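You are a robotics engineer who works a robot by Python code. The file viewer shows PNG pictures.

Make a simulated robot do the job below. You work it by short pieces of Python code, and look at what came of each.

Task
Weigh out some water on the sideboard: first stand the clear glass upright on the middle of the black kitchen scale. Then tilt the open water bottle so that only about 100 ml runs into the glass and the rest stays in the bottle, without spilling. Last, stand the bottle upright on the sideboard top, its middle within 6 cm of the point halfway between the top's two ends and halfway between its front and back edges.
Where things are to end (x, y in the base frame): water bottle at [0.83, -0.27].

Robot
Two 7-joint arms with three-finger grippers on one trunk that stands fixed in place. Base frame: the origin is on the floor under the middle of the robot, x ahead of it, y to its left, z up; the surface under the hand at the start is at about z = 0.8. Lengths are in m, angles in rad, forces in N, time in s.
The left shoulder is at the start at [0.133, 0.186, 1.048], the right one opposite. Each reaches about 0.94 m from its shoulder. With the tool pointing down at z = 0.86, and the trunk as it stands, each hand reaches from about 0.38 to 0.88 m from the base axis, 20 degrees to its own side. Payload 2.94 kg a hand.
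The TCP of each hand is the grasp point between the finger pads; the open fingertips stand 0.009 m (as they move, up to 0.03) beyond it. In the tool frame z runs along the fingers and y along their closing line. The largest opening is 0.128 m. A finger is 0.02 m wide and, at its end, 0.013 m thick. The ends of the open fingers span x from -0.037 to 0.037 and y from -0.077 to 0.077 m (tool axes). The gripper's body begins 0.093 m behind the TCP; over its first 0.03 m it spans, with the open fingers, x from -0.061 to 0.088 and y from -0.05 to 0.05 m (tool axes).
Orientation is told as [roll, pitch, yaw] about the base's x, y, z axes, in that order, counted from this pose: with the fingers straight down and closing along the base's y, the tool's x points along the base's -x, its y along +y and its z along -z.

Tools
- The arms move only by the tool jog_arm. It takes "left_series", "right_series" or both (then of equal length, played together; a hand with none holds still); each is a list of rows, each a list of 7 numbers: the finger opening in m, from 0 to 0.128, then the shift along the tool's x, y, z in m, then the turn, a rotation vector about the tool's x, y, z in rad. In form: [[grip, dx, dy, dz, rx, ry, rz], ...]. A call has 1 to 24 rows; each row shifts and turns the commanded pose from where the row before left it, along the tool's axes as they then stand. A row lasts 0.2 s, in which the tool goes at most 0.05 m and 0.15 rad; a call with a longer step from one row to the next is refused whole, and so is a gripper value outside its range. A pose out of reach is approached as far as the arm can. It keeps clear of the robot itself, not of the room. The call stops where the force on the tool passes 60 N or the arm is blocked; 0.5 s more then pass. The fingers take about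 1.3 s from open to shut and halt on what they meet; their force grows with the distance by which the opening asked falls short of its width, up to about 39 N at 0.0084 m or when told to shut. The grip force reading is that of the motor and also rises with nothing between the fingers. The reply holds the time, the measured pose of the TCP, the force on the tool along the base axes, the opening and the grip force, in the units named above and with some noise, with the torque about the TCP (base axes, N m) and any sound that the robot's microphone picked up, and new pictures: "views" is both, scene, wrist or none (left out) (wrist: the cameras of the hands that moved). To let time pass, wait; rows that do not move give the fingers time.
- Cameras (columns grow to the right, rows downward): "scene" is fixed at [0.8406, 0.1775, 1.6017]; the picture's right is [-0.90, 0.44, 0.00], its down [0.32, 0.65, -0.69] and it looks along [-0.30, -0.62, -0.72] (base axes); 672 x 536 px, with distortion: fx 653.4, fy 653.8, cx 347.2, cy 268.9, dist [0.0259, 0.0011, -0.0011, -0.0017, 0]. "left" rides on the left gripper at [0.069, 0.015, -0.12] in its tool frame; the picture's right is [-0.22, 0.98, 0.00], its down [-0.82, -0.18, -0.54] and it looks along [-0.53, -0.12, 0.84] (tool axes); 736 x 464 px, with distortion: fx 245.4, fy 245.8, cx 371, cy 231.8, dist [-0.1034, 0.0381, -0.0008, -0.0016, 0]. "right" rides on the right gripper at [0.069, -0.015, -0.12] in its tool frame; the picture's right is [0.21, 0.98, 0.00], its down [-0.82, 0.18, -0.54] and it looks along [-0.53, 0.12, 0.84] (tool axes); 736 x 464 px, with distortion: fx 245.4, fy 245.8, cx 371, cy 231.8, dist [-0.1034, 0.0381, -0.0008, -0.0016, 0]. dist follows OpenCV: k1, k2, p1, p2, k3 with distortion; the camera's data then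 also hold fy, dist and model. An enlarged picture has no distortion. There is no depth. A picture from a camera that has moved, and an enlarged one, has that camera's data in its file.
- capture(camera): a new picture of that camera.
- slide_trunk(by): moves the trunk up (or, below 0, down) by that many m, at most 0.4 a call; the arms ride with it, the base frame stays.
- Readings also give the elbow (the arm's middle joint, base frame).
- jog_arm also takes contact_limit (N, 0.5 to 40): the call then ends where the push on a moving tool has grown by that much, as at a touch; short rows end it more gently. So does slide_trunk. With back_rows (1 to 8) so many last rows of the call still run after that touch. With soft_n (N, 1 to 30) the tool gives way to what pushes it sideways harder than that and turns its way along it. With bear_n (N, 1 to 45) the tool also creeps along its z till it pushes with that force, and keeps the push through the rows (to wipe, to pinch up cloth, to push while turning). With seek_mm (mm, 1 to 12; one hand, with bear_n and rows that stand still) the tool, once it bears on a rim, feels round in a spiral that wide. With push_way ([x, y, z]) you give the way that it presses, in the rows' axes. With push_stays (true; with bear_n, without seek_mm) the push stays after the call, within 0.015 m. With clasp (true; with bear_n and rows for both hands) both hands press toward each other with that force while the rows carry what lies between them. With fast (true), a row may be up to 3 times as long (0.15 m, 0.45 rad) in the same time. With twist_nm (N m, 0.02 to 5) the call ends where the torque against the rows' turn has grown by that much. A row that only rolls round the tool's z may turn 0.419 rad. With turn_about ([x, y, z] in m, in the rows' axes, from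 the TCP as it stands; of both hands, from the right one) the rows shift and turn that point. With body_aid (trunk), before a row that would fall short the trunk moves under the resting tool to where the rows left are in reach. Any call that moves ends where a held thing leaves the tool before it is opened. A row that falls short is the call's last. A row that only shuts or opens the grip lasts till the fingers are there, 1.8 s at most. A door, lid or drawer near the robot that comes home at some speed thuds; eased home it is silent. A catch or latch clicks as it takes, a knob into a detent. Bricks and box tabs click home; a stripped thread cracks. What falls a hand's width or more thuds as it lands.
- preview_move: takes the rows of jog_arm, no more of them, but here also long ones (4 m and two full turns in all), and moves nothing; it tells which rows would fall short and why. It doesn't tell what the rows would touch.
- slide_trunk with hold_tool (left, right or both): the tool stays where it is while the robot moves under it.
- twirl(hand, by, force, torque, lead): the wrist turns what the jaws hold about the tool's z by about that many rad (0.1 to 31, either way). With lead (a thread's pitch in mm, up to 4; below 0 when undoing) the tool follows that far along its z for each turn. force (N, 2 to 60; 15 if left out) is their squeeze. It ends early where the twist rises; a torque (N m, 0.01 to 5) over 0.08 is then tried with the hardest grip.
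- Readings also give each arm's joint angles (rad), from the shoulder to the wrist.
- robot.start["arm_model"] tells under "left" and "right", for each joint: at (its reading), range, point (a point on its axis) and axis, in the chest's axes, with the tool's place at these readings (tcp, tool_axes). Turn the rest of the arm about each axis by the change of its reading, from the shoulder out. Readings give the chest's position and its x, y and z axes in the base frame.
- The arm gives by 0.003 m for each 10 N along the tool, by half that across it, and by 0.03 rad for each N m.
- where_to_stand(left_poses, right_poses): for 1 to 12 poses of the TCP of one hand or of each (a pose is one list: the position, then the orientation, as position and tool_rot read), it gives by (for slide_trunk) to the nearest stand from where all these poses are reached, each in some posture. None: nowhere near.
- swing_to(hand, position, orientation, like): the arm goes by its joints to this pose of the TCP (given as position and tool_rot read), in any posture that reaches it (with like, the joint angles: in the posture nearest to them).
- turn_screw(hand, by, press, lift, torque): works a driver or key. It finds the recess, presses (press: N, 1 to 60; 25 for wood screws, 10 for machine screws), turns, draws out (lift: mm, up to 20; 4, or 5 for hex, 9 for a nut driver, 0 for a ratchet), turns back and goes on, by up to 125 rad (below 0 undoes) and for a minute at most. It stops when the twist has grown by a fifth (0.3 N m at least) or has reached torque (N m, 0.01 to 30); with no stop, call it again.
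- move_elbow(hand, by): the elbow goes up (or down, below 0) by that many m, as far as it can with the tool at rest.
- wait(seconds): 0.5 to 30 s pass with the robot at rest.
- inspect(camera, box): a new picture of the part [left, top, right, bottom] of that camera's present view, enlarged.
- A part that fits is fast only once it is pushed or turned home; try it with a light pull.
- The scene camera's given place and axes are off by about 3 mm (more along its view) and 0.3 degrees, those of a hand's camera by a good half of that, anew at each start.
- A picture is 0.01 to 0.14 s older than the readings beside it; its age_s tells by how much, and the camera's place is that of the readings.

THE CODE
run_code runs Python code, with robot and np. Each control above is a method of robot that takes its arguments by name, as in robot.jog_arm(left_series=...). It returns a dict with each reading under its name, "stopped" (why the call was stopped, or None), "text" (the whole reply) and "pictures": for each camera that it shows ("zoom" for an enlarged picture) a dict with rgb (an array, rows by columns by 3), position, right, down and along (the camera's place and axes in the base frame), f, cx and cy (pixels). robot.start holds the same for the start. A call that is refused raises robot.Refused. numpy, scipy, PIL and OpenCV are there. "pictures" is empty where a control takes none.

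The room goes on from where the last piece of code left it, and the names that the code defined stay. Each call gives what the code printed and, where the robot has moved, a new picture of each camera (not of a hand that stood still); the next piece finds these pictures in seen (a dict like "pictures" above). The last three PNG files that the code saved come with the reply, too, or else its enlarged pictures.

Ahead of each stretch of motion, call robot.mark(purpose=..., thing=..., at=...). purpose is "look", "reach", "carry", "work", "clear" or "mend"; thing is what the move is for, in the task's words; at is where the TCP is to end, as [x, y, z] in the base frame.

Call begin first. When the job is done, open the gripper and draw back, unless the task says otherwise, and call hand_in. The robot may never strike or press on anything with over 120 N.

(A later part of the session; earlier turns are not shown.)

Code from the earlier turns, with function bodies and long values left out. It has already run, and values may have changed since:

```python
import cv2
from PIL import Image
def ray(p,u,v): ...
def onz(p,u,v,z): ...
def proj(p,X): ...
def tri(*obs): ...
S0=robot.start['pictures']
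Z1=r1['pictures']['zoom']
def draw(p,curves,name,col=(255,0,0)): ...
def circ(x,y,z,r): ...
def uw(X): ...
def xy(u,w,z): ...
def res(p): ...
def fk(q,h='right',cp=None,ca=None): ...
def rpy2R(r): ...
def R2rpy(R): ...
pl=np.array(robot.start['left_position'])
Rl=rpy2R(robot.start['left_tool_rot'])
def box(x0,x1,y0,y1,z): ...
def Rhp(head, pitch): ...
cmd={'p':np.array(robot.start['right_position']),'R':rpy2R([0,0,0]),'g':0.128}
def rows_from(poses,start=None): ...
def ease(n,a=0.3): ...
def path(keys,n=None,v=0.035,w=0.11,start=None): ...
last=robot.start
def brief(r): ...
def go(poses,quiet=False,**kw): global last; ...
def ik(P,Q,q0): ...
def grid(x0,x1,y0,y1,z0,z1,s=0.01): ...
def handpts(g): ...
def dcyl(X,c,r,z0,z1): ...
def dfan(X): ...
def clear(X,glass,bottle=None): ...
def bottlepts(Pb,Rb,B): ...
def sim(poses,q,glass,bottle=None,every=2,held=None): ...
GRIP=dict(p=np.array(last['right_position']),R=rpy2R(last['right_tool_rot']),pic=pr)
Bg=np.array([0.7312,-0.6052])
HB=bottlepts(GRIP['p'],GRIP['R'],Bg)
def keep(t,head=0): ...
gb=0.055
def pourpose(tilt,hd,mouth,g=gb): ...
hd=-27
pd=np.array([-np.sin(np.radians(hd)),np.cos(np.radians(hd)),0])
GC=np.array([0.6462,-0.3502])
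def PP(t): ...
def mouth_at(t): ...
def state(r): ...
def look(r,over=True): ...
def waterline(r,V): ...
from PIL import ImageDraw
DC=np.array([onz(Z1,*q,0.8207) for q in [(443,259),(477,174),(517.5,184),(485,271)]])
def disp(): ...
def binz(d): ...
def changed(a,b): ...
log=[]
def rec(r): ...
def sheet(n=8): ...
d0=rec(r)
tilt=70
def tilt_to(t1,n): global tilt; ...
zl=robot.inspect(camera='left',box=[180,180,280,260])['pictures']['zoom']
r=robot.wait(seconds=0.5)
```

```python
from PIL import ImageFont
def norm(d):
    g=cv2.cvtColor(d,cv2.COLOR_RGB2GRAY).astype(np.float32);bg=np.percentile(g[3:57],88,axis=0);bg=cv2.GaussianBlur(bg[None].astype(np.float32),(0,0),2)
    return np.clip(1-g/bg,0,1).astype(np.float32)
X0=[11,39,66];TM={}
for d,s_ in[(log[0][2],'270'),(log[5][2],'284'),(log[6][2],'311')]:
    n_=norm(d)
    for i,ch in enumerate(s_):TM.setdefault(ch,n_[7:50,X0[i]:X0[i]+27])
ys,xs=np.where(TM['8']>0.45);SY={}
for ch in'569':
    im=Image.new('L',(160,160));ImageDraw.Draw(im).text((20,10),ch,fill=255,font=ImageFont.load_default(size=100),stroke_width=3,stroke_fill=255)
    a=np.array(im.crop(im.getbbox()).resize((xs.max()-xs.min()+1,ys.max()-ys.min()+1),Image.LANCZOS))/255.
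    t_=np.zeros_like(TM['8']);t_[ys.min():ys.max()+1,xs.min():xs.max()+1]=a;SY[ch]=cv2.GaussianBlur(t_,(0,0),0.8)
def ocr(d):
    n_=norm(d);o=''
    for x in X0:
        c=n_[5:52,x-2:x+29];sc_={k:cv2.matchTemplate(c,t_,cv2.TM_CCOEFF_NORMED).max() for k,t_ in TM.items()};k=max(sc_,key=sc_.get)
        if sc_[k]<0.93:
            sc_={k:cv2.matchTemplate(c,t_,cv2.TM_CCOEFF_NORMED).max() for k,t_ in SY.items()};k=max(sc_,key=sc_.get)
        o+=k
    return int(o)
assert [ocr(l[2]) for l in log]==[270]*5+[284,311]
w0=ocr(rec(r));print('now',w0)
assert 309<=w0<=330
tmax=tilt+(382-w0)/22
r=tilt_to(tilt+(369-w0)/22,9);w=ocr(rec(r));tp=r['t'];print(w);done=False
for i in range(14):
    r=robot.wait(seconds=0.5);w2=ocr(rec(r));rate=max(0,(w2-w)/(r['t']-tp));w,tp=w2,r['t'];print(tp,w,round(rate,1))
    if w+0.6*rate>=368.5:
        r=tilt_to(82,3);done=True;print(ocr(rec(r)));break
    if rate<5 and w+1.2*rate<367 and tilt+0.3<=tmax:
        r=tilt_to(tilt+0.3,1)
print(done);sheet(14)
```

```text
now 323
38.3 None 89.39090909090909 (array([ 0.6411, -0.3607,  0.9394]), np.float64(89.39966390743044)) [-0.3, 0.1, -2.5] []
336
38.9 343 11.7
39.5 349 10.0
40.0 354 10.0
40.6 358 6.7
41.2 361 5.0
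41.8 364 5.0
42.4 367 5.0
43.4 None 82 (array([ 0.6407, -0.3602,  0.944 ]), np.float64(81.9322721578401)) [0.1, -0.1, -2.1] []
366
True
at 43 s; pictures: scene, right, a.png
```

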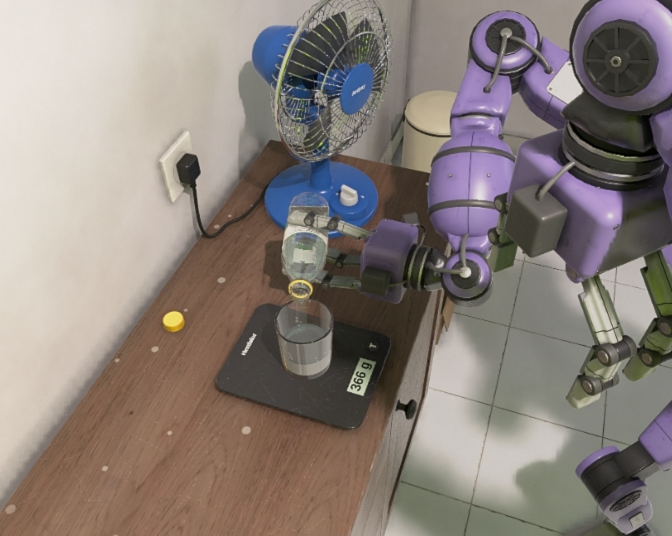

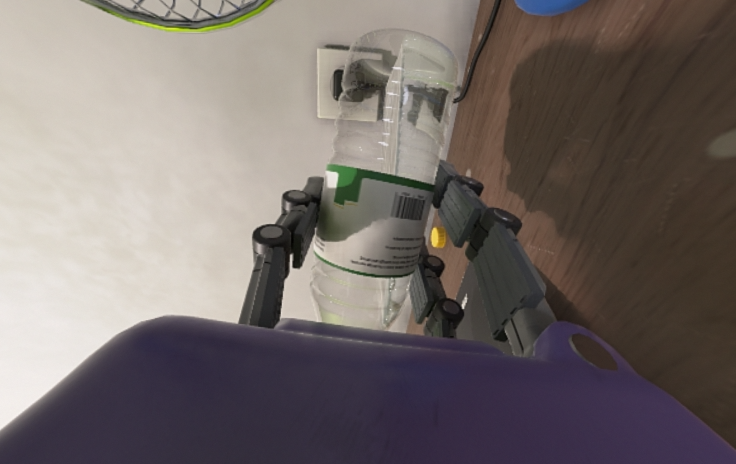

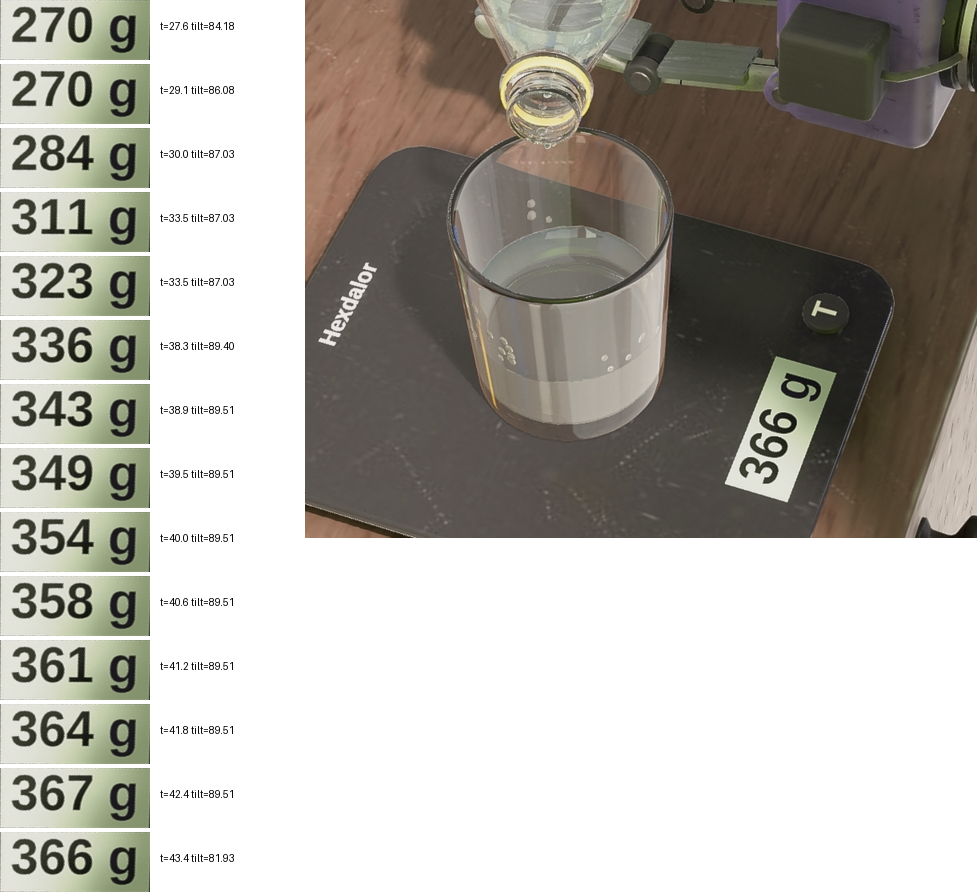

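```python
print('scale',ocr(disp()[0]))
T=np.array([0.83,-0.27]);Rf=Rhp(-18,21)
base_t=GRIP['R'].T@(np.array([*Bg,0.803])-GRIP['p'])
Pf=np.r_[T,0.803]-Rf@base_t;print(Pf)
brief(last);print(cmd['p'])
cmd.update(p=np.array(last['right_position']))
k1=pourpose(55,hd,np.r_[GC,1.022]-0.03*pd)
k2=(np.array([0.655,-0.44,0.995]),pourpose(20,-24,[0,0,0])[1],gb)
p5=path([k1,k2,(np.array([0.75,-0.38,1.003]),Rhp(-20,21),gb),(Pf+np.array([-0.006,-0.008,0.06]),Rf,gb),(Pf+np.array([0,0,0.010]),Rf,gb)],n=24)
rw=np.array(rows_from(p5));print(np.linalg.norm(rw[:,1:4],axis=1).round(3),np.linalg.norm(rw[:,4:],axis=1).round(3))
q5=sim(p5+[(Pf,Rf,gb)],last['right_joint angles'],np.r_[GC,.91],every=1,held=HB)
print(robot.preview_move(right_series=rows_from(p5[:23]+[(Pf,Rf,gb)]))['text'])
p6=path([(Pf-0.07*Rf[:,2]+np.array([0,0,0.005]),Rf,0.1),(Pf-0.115*Rf[:,2]+np.array([0,0,0.06]),Rf,0.1)],start=(Pf,Rf,0.1))
sim(p6,q5,np.r_[GC,.91],T,every=1)
print(robot.preview_move(right_series=rows_from(p5[1::2]+[(Pf,Rf,gb)]+p6))['text'])
```

```text
scale 365
[ 0.8287 -0.2714  0.8915]
t 43.4 stop None pos [0.5847, -0.4681, 0.9286] rot [-1.518, -0.131, 0.73] F [0.1, -0.1, -2.1] T [0.01, -0.03, -0.04] w 0.0605 gf 21.9 q [-0.529, 2.051, 0.777, 2.271, 0.119, -1.773, 0.712] elb [0.2477, -0.515, 1.1203] chest [0.0886, -0.0002, 1.0329]
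[ 0.5847 -0.4688  0.9313]
[0.001 0.002 0.003 0.004 0.005 0.005 0.006 0.008 0.012 0.016 0.018 0.02
 0.021 0.032 0.039 0.035 0.036 0.04  0.035 0.024 0.019 0.019 0.013 0.004] [0.012 0.035 0.056 0.075 0.09  0.1   0.106 0.108 0.108 0.108 0.108 0.108
 0.11  0.137 0.125 0.057 0.013 0.011 0.008 0.003 0.    0.    0.    0.   ]
0 [ 0.585 -0.468  0.929] [-0.53  2.05  0.78  2.27  0.12 -1.78  0.73] e0.000 {'glass': 0.034, 'fan': 0.084, 'wall': 0.222, 'z': 0.875} armfan 0.093 armglass 0.141 [0.013, 0.042, 0.195, 0.884]
1 [ 0.585 -0.468  0.931] [-0.52  2.04  0.79  2.28  0.13 -1.77  0.74] e0.000 {'glass': 0.033, 'fan': 0.083, 'wall': 0.222, 'z': 0.876} armfan 0.093 armglass 0.142 [0.016, 0.043, 0.196, 0.883]
2 [ 0.585 -0.468  0.933] [-0.51  2.03  0.8   2.28  0.15 -1.75  0.77] e0.000 {'glass': 0.033, 'fan': 0.08, 'wall': 0.221, 'z': 0.878} armfan 0.093 armglass 0.144 [0.022, 0.044, 0.196, 0.882]
3 [ 0.585 -0.468  0.937] [-0.5   2.    0.82  2.29  0.17 -1.73  0.81] e0.000 {'glass': 0.032, 'fan': 0.078, 'wall': 0.22, 'z': 0.88} armfan 0.094 armglass 0.147 [0.029, 0.046, 0.196, 0.881]
4 [ 0.585 -0.468  0.942] [-0.48  1.97  0.85  2.3   0.2  -1.7   0.85] e0.000 {'glass': 0.03, 'fan': 0.075, 'wall': 0.219, 'z': 0.884} armfan 0.096 armglass 0.151 [0.038, 0.049, 0.197, 0.879]
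5 [ 0.585 -0.467  0.947] [-0.46  1.94  0.87  2.31  0.24 -1.66  0.89] e0.000 {'glass': 0.033, 'fan': 0.072, 'wall': 0.218, 'z': 0.888} armfan 0.099 armglass 0.156 [0.047, 0.052, 0.198, 0.879]
6 [ 0.586 -0.467  0.953] [-0.43  1.9   0.9   2.31  0.28 -1.62  0.93] e0.000 {'glass': 0.039, 'fan': 0.069, 'wall': 0.217, 'z': 0.894} armfan 0.101 armglass 0.163 [0.056, 0.056, 0.2, 0.879]
7 [ 0.589 -0.465  0.961] [-0.41  1.87  0.93  2.31  0.32 -1.58  0.97] e0.000 {'glass': 0.047, 'fan': 0.069, 'wall': 0.214, 'z': 0.901} armfan 0.103 armglass 0.168 [0.064, 0.061, 0.2, 0.881]
8 [ 0.598 -0.462  0.969] [-0.38  1.86  0.95  2.29  0.37 -1.53  1.02] e0.000 {'glass': 0.051, 'fan': 0.07, 'wall': 0.209, 'z': 0.909} armfan 0.102 armglass 0.172 [0.068, 0.07, 0.197, 0.884]
9 [ 0.61  -0.458  0.978] [-0.35  1.86  0.97  2.27  0.42 -1.47  1.07] e0.000 {'glass': 0.049, 'fan': 0.073, 'wall': 0.203, 'z': 0.918} armfan 0.101 armglass 0.173 [0.067, 0.082, 0.193, 0.889]
10 [ 0.626 -0.452  0.986] [-0.33  1.87  0.99  2.23  0.47 -1.41  1.14] e0.000 {'glass': 0.041, 'fan': 0.08, 'wall': 0.195, 'z': 0.927} armfan 0.100 armglass 0.173 [0.062, 0.096, 0.188, 0.895]
11 [ 0.643 -0.445  0.992] [-0.32  1.89  1.    2.18  0.51 -1.35  1.21] e0.000 {'glass': 0.036, 'fan': 0.092, 'wall': 0.186, 'z': 0.932} armfan 0.098 armglass 0.171 [0.05, 0.113, 0.183, 0.899]
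12 [ 0.662 -0.437  0.996] [-0.31  1.92  1.    2.13  0.54 -1.27  1.29] e0.000 {'glass': 0.041, 'fan': 0.105, 'wall': 0.178, 'z': 0.936} armfan 0.097 armglass 0.168 [0.039, 0.132, 0.178, 0.903]
13 [ 0.69  -0.422  1.   ] [-0.32  1.97  1.01  2.06  0.57 -1.17  1.4 ] e0.000 {'glass': 0.042, 'fan': 0.127, 'wall': 0.168, 'z': 0.941} armfan 0.096 armglass 0.160 [0.022, 0.161, 0.173, 0.907]
14 [ 0.723 -0.401  1.002] [-0.35  2.05  1.01  1.97  0.6  -1.07  1.53] e0.000 {'glass': 0.035, 'fan': 0.152, 'wall': 0.158, 'z': 0.945} armfan 0.098 armglass 0.150 [0.025, 0.194, 0.168, 0.912]
15 [ 0.751 -0.379  1.003] [-0.38  2.14  1.02  1.89  0.61 -1.02  1.6 ] e0.000 {'glass': 0.036, 'fan': 0.176, 'wall': 0.153, 'z': 0.946} armfan 0.103 armglass 0.143 [0.04, 0.227, 0.165, 0.914]
16 [ 0.774 -0.353  0.998] [-0.41  2.24  1.03  1.83  0.62 -1.01  1.65] e0.000 {'glass': 0.032, 'fan': 0.204, 'wall': 0.156, 'z': 0.942} armfan 0.112 armglass 0.137 [0.059, 0.263, 0.167, 0.91]
17 [ 0.796 -0.322  0.986] [-0.45  2.34  1.03  1.77  0.61 -1.    1.72] e0.000 {'glass': 0.02, 'fan': 0.238, 'wall': 0.162, 'z': 0.93} armfan 0.125 armglass 0.129 [0.083, 0.301, 0.174, 0.898]
18 [ 0.812 -0.296  0.971] [-0.5   2.43  1.04  1.72  0.6  -1.    1.77] e0.000 {'glass': 0.025, 'fan': 0.267, 'wall': 0.168, 'z': 0.914} armfan 0.137 armglass 0.122 [0.106, 0.332, 0.181, 0.882]
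19 [ 0.822 -0.281  0.954] [-0.54  2.49  1.04  1.68  0.58 -1.    1.82] e0.000 {'glass': 0.04, 'fan': 0.284, 'wall': 0.172, 'z': 0.898} armfan 0.144 armglass 0.115 [0.12, 0.352, 0.185, 0.866]
20 [ 0.826 -0.275  0.937] [-0.57  2.52  1.04  1.66  0.55 -1.    1.86] e0.000 {'glass': 0.041, 'fan': 0.29, 'wall': 0.173, 'z': 0.88} armfan 0.148 armglass 0.105 [0.126, 0.361, 0.186, 0.848]
21 [ 0.828 -0.272  0.918] [-0.61  2.54  1.03  1.65  0.51 -1.    1.9 ] e0.000 {'glass': 0.04, 'fan': 0.295, 'wall': 0.174, 'z': 0.862} armfan 0.150 armglass 0.094 [0.129, 0.367, 0.186, 0.83]
22 [ 0.829 -0.271  0.906] [-0.63  2.55  1.03  1.64  0.49 -1.    1.93] e0.000 {'glass': 0.041, 'fan': 0.296, 'wall': 0.174, 'z': 0.849} armfan 0.151 armglass 0.086 [0.13, 0.371, 0.186, 0.817]
23 [ 0.829 -0.271  0.902] [-0.64  2.55  1.03  1.64  0.48 -1.    1.94] e0.000 {'glass': 0.041, 'fan': 0.297, 'wall': 0.174, 'z': 0.845} armfan 0.151 armglass 0.083 [0.13, 0.372, 0.186, 0.813]
24 [ 0.829 -0.271  0.892] [-0.66  2.56  1.03  1.64  0.46 -1.    1.96] e0.000 {'glass': 0.04, 'fan': 0.298, 'wall': 0.174, 'z': 0.835} armfan 0.151 armglass 0.077 [0.13, 0.374, 0.186, 0.803]
every row is in reach
0 [ 0.815 -0.267  0.895] [-0.64  2.54  1.03  1.7   0.46 -1.04  1.97] e0.000 {'glass': 0.034, 'fan': 0.298, 'wall': 0.184, 'z': 0.839, 'bottle': 0.017} armfan 0.148 armglass 0.085 
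1 [ 0.787 -0.258  0.907] [-0.6   2.5   1.03  1.81  0.47 -1.12  1.96] e0.000 {'glass': 0.028, 'fan': 0.295, 'wall': 0.21, 'z': 0.851, 'bottle': 0.02} armfan 0.143 armglass 0.108 
2 [ 0.763 -0.25   0.925] [-0.55  2.46  1.04  1.91  0.49 -1.18  1.94] e0.000 {'glass': 0.033, 'fan': 0.289, 'wall': 0.232, 'z': 0.868, 'bottle': 0.032} armfan 0.139 armglass 0.132 
3 [ 0.744 -0.244  0.949] [-0.5   2.43  1.06  1.98  0.54 -1.23  1.9 ] e0.000 {'glass': 0.045, 'fan': 0.284, 'wall': 0.25, 'z': 0.892, 'bottle': 0.046} armfan 0.136 armglass 0.158 
4 [ 0.731 -0.24   0.978] [-0.44  2.39  1.09  2.02  0.6  -1.27  1.85] e0.000 {'glass': 0.067, 'fan': 0.281, 'wall': 0.263, 'z': 0.922, 'bottle': 0.058} armfan 0.134 armglass 0.185 
5 [ 0.727 -0.238  0.993] [-0.41  2.38  1.1   2.04  0.63 -1.28  1.82] e0.000 {'glass': 0.08, 'fan': 0.279, 'wall': 0.267, 'z': 0.936, 'bottle': 0.062} armfan 0.134 armglass 0.198 
every row is in reach
at 45 s; pictures: scene, 091_zoom.png
```

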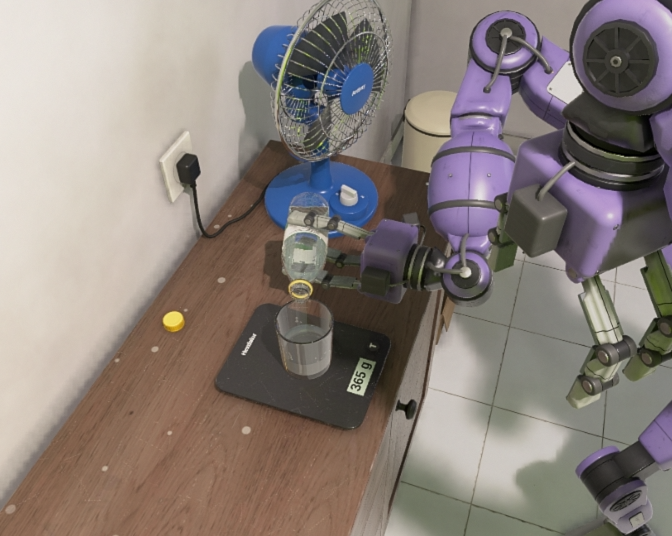

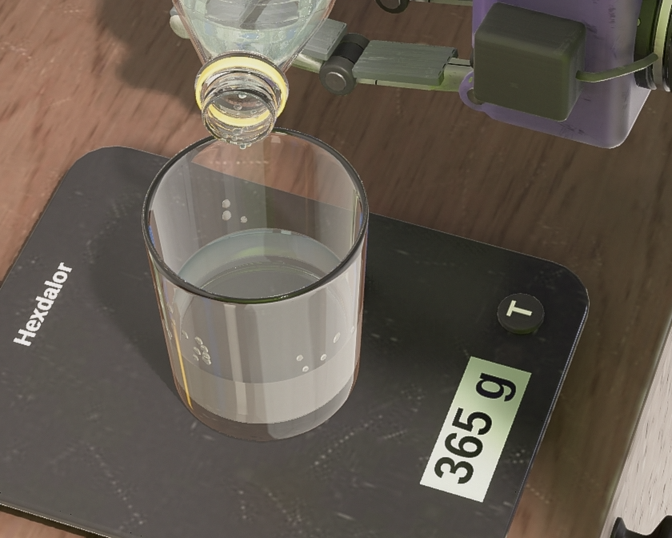

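```python
Rf=Rhp(-16,21);Pf=np.r_[T,0.803]-Rf@base_t
k1=pourpose(55,hd,np.r_[GC,1.028]-0.03*pd)
k2=(np.array([0.657,-0.445,1.005]),pourpose(20,-24,[0,0,0])[1],gb)
p5=path([k1,k2,(np.array([0.752,-0.382,1.018]),Rhp(-19,21),gb),(Pf+np.array([-0.006,-0.008,0.075]),Rf,gb),(Pf+np.array([0,0,0.012]),Rf,gb)],n=24)
rw=np.array(rows_from(p5));print(np.linalg.norm(rw[:,1:4],axis=1).max(),np.linalg.norm(rw[:,4:],axis=1).max())
cl=[min(dcyl(handpts(g)@Q.T+P,GC,.04,.8,.91),dcyl(HB@Q.T+P,GC,.04,.8,.91)) for P,Q,g in p5];print(np.round(cl,3))
assert min(cl[3:])>0.025
pv=robot.preview_move(right_series=rows_from(p5))['text'];print(pv);assert 'every row' in pv
robot.mark(purpose='carry',thing='water bottle',at=Pf.tolist())
r=go(p5,views='both')
z2=robot.inspect(camera='scene',box=[60,290,400,536])['pictures']['zoom']
Image.fromarray(np.hstack([GRIP['pic']['rgb'][:,220:560],r['pictures']['right']['rgb'][:,220:560]])).save('a.png')
draw(z2,[circ(*T,0.803,0.03)],'b.png');
```

```text
0.04090664383168669 0.14050023991027888
[0.013 0.017 0.024 0.031 0.031 0.036 0.045 0.053 0.057 0.054 0.047 0.047
 0.042 0.032 0.038 0.051 0.044 0.03  0.033 0.039 0.04  0.036 0.036 0.035]
every row is in reach
t 49.6 stop None pos [0.8277, -0.2734, 0.904] rot [-0.006, -1.201, -0.275] F [0.6, 0.6, -2.1] T [-0.02, -0.02, -0.01] w 0.0605 gf 21.7 q [-0.597, 2.541, 0.977, 1.653, 0.476, -0.949, 1.946] elb [0.3792, -0.3962, 1.1453] chest [0.0881, 0.0014, 1.0332]
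err [-0.001  -0.0019  0.0005] [-0.0012  0.0037 -0.0013]
at 50 s; pictures: scene, right, a.png, b.png
```

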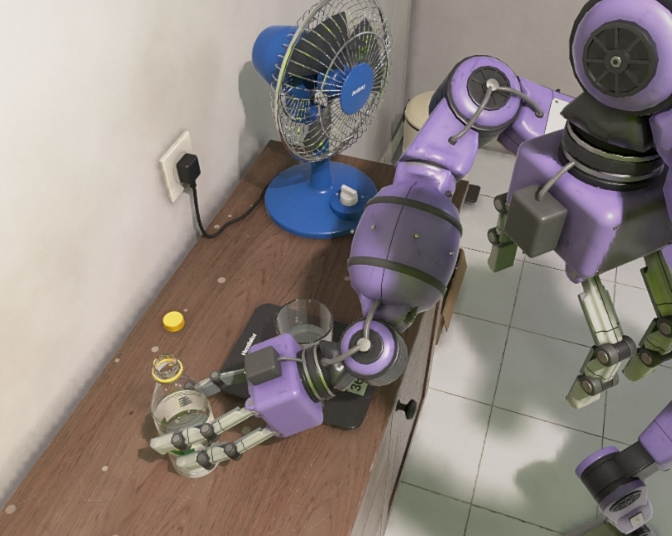

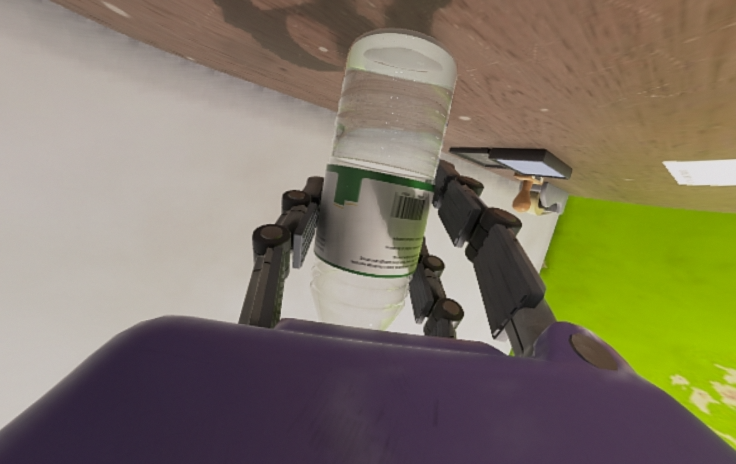

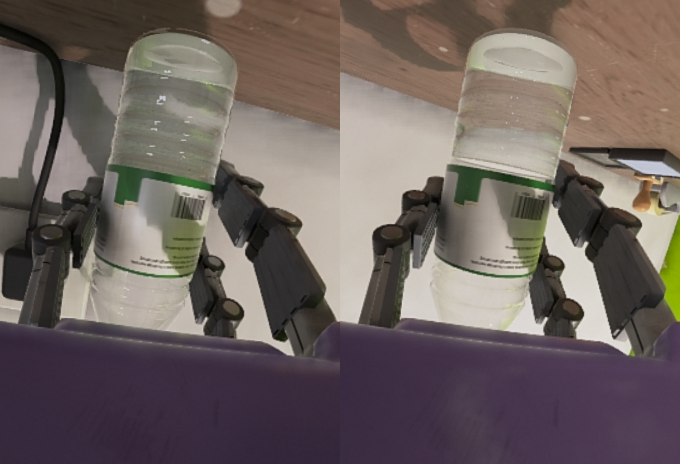

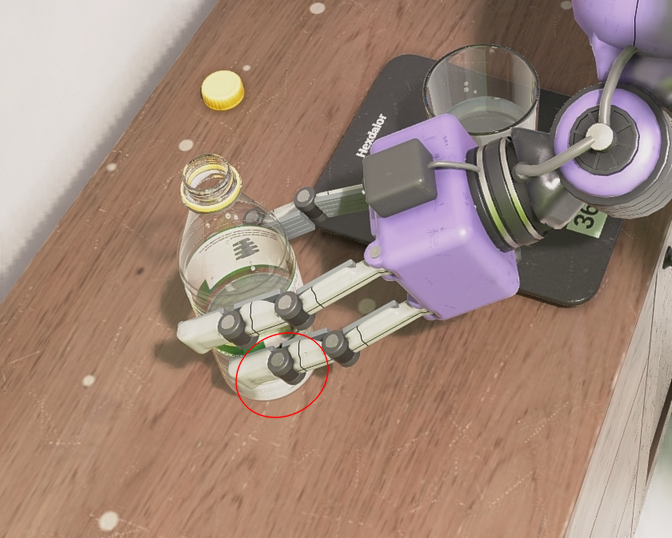

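```python
cmd.update(p=np.array(last['right_position']))
P0=cmd['p'].copy()
pp=[(np.r_[P0[:2],Pf[2]+dz],Rf,gb) for dz in (0.008,0.004,0.0015,0.0,-0.0015,-0.003,-0.004)]
r=robot.jog_arm(right_series=rows_from(pp),contact_limit=3.0);last=r;brief(r)
cmd.update(p=np.array(r['right_position']))
```

```text
t 51.6 stop stopped in row 7 (right hand): the force on the tool changed by as much as was asked; the commanded pose now lies on the row's line, as far along as the tool got pos [0.8293, -0.2737, 0.8898] rot [-0.003, -1.204, -0.275] F [0.2, -0.9, -0.2] T [0.02, -0.06, 0.0] w 0.0605 gf 21.3 q [-0.689, 2.531, 1.066, 1.642, 0.433, -0.967, 1.929] elb [0.3839, -0.401, 1.1248] chest [0.0878, 0.0014, 1.0334]
at 52 s; pictures: scene, right
```

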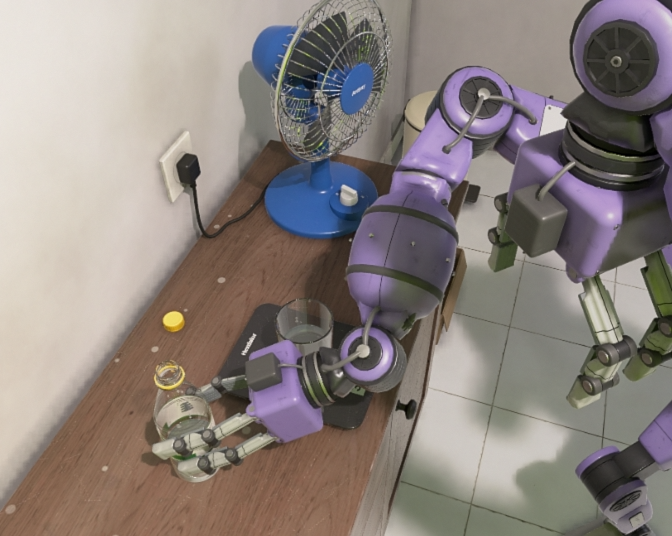

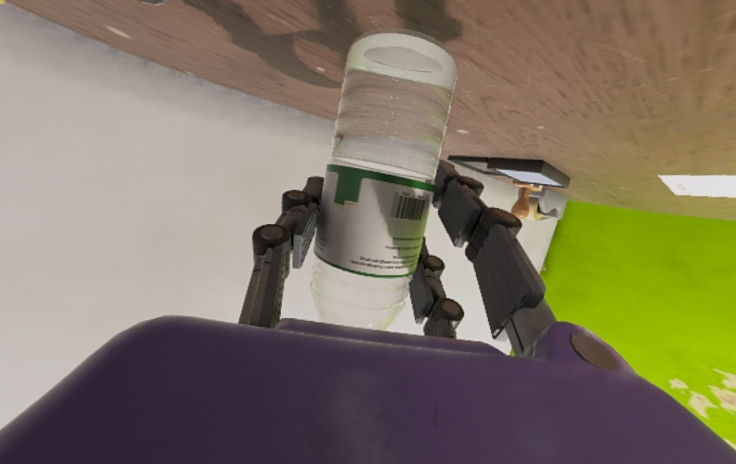

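```python
P0=cmd['p'].copy();Pe=P0-0.135*Rf[:,2]+np.array([0,-0.008,0.06])
p6=path([(P0-0.07*Rf[:,2]+np.array([0,0,0.012]),Rf,0.102),(Pe,Rf,0.102)],n=9,start=(P0,Rf,0.102))
LH=handpts(0.128)@Rl.T+pl
from scipy.spatial import cKDTree
tr=cKDTree(LH)
ck=np.array([[dcyl(handpts(g)@Q.T+P,GC,.04,.8,.91),dcyl(handpts(g)@Q.T+P,T,.031,.8,1.016),tr.query(handpts(g)@Q.T+P)[0].min()] for P,Q,g in p6]);print(ck.round(3))
pv=robot.preview_move(right_series=rows_from(p6))['text'];print(pv)
assert 'every row' in pv and ck[:,0].min()>0.02 and ck[:,2].min()>0.02
robot.mark(purpose='clear',thing='water bottle',at=Pe.tolist())
r=go([(P0,Rf,0.102)]+p6,views='both')
za=robot.inspect(camera='scene',box=[100,270,410,520])['pictures']['zoom']
zb=robot.inspect(camera='left',box=[190,130,400,320])['pictures']['zoom']
draw(za,[circ(*T,0.805,0.03),circ(*T,1.014,.013),circ(*GC,.9095,.039)],'a.png');Image.fromarray(zb['rgb']).save('b.png')
```

```text
[[0.034 0.016 0.143]
 [0.028 0.017 0.13 ]
 [0.027 0.019 0.115]
 [0.032 0.027 0.101]
 [0.038 0.038 0.086]
 [0.046 0.049 0.071]
 [0.061 0.061 0.059]
 [0.073 0.069 0.048]
 [0.078 0.072 0.044]]
every row is in reach
t 54.6 stop None pos [0.7074, -0.2455, 1.0001] rot [-0.002, -1.205, -0.276] F [0.5, -0.4, -0.4] T [-0.03, 0.03, 0.03] w 0.1018 gf 0.0 q [-0.398, 2.302, 1.121, 2.108, 0.623, -1.272, 1.77] elb [0.3158, -0.4569, 1.1684] chest [0.0878, 0.0014, 1.0334]
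err [-0.0007  0.0015  0.0019] [-0.0009 -0.0005  0.0014]
at 55 s; pictures: scene, right, a.png, b.png
```

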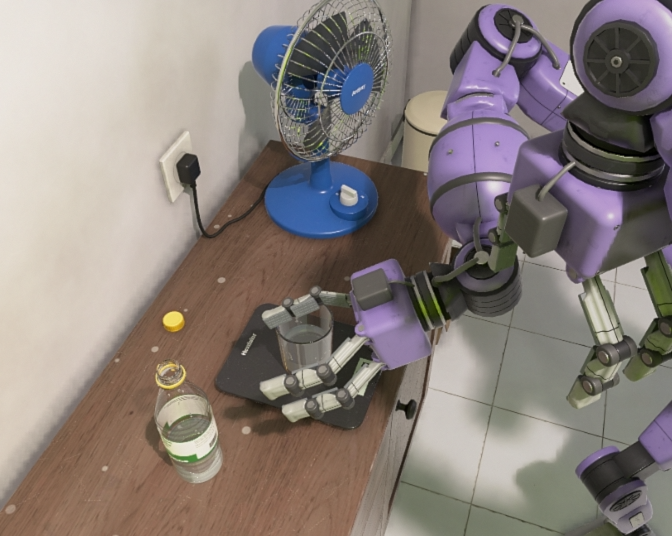

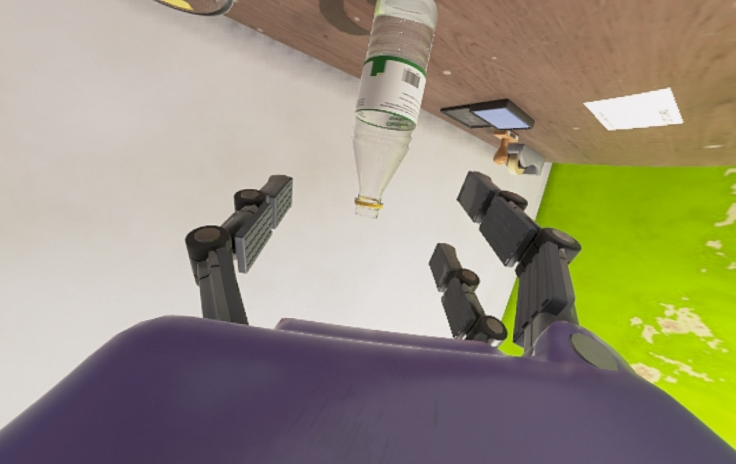

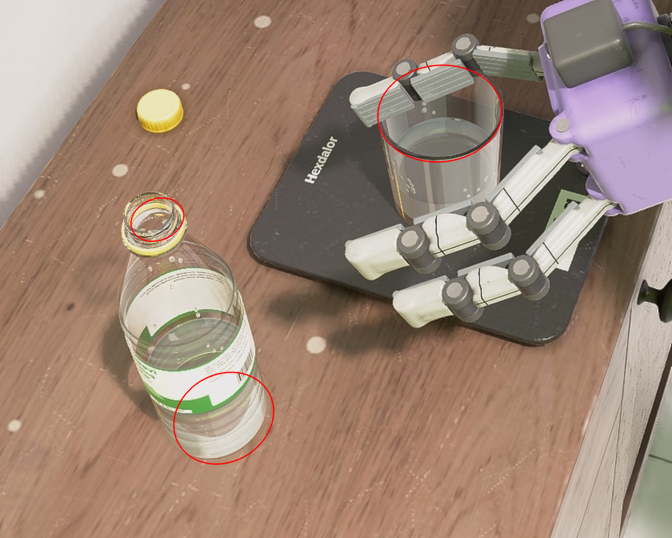

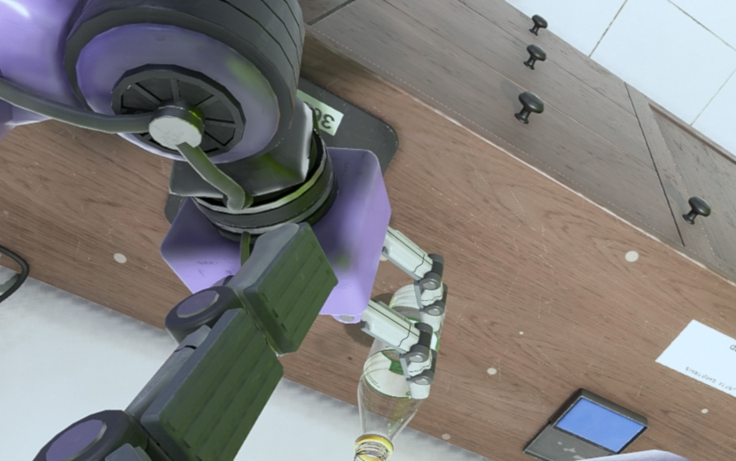

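```python
print('mouth',tri((za,152,212),(seen['right'],367,216)))
s_=robot.capture(camera='scene')['pictures']['scene']
Image.fromarray(np.hstack([S0['scene']['rgb'][130:536,60:480],s_['rgb'][130:536,60:480]])).resize((1680,812),Image.LANCZOS).save('a.png')
zc=robot.inspect(camera='scene',box=[200,290,410,500])['pictures']['zoom']
Image.fromarray(np.hstack([Z1['rgb'],zc['rgb']])).save('b.png')
```

```text
mouth (array([ 0.8315, -0.2719,  1.0155]), [0.0016331382089191965, 0.0016331382089192147])
at 55 s; pictures: a.png, b.png
```

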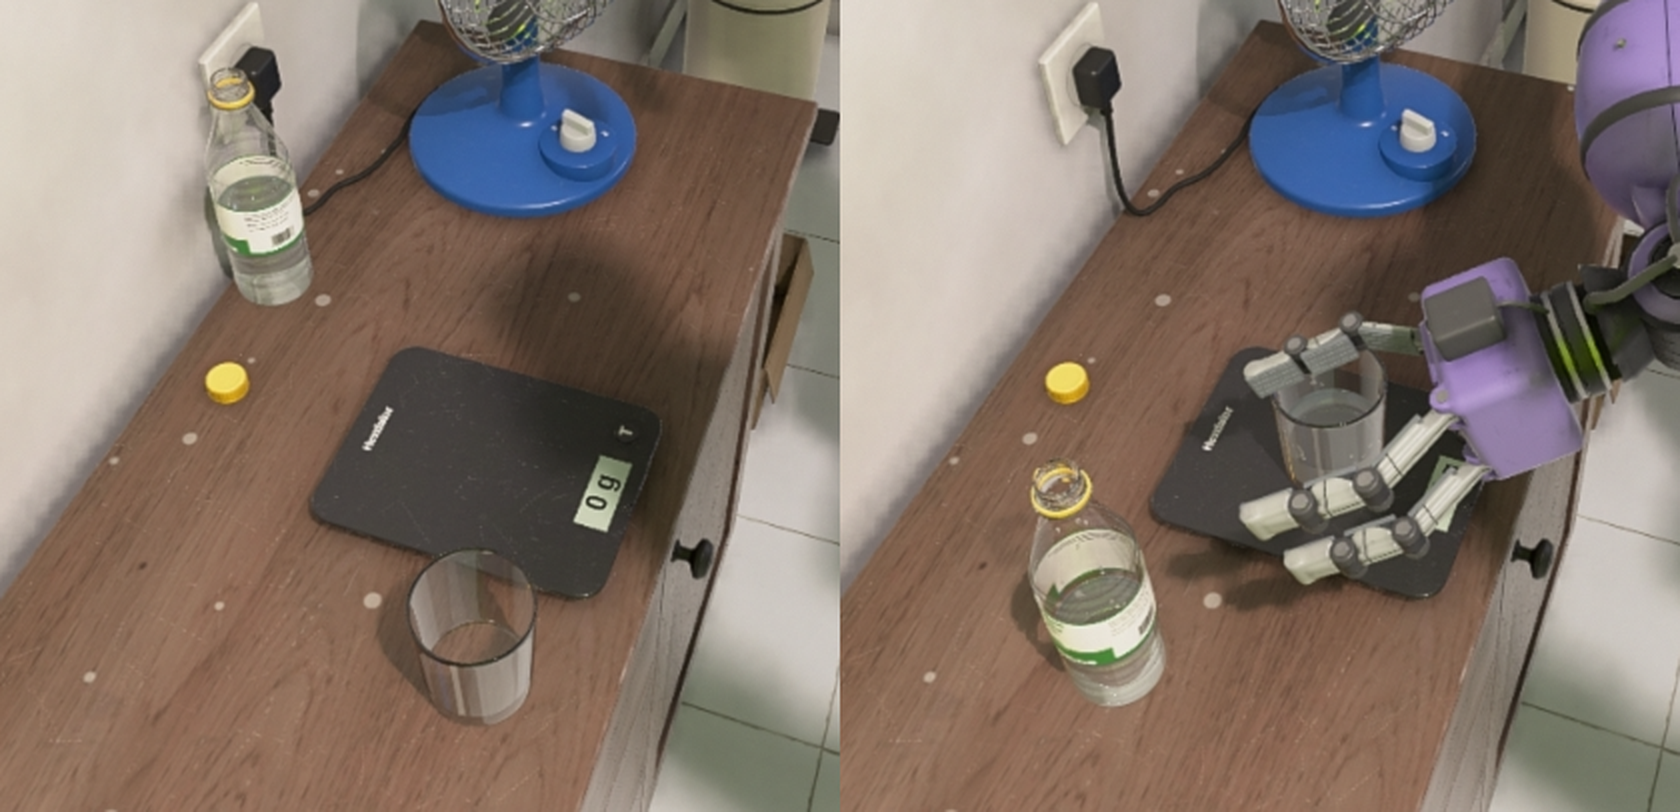

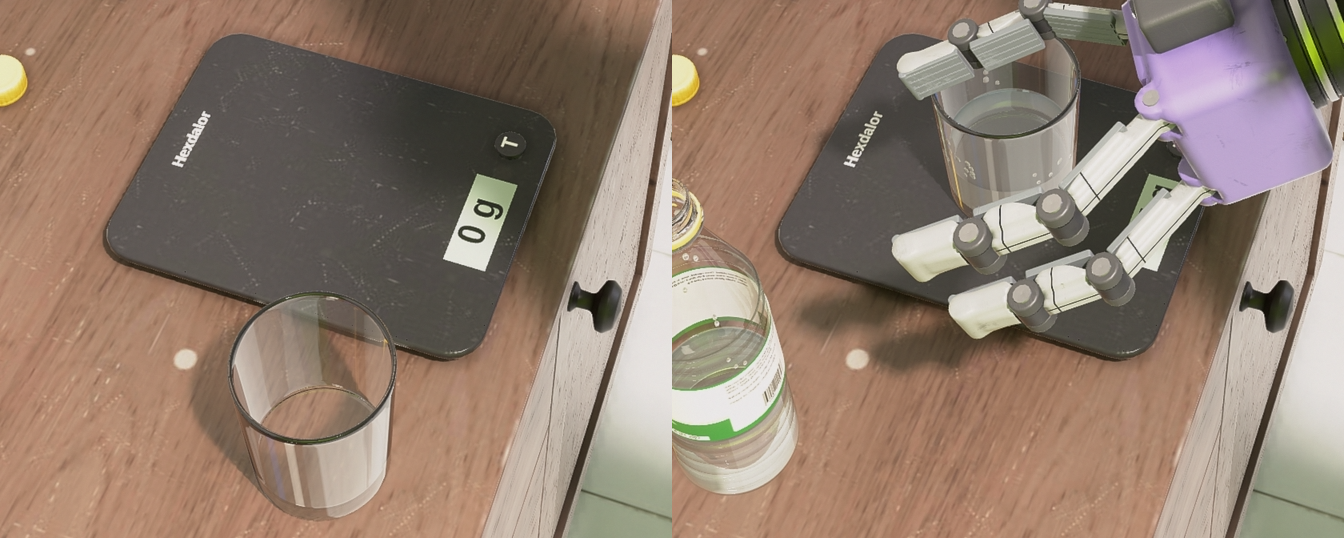

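Request:
hand_in()

```text
Handed in.
```

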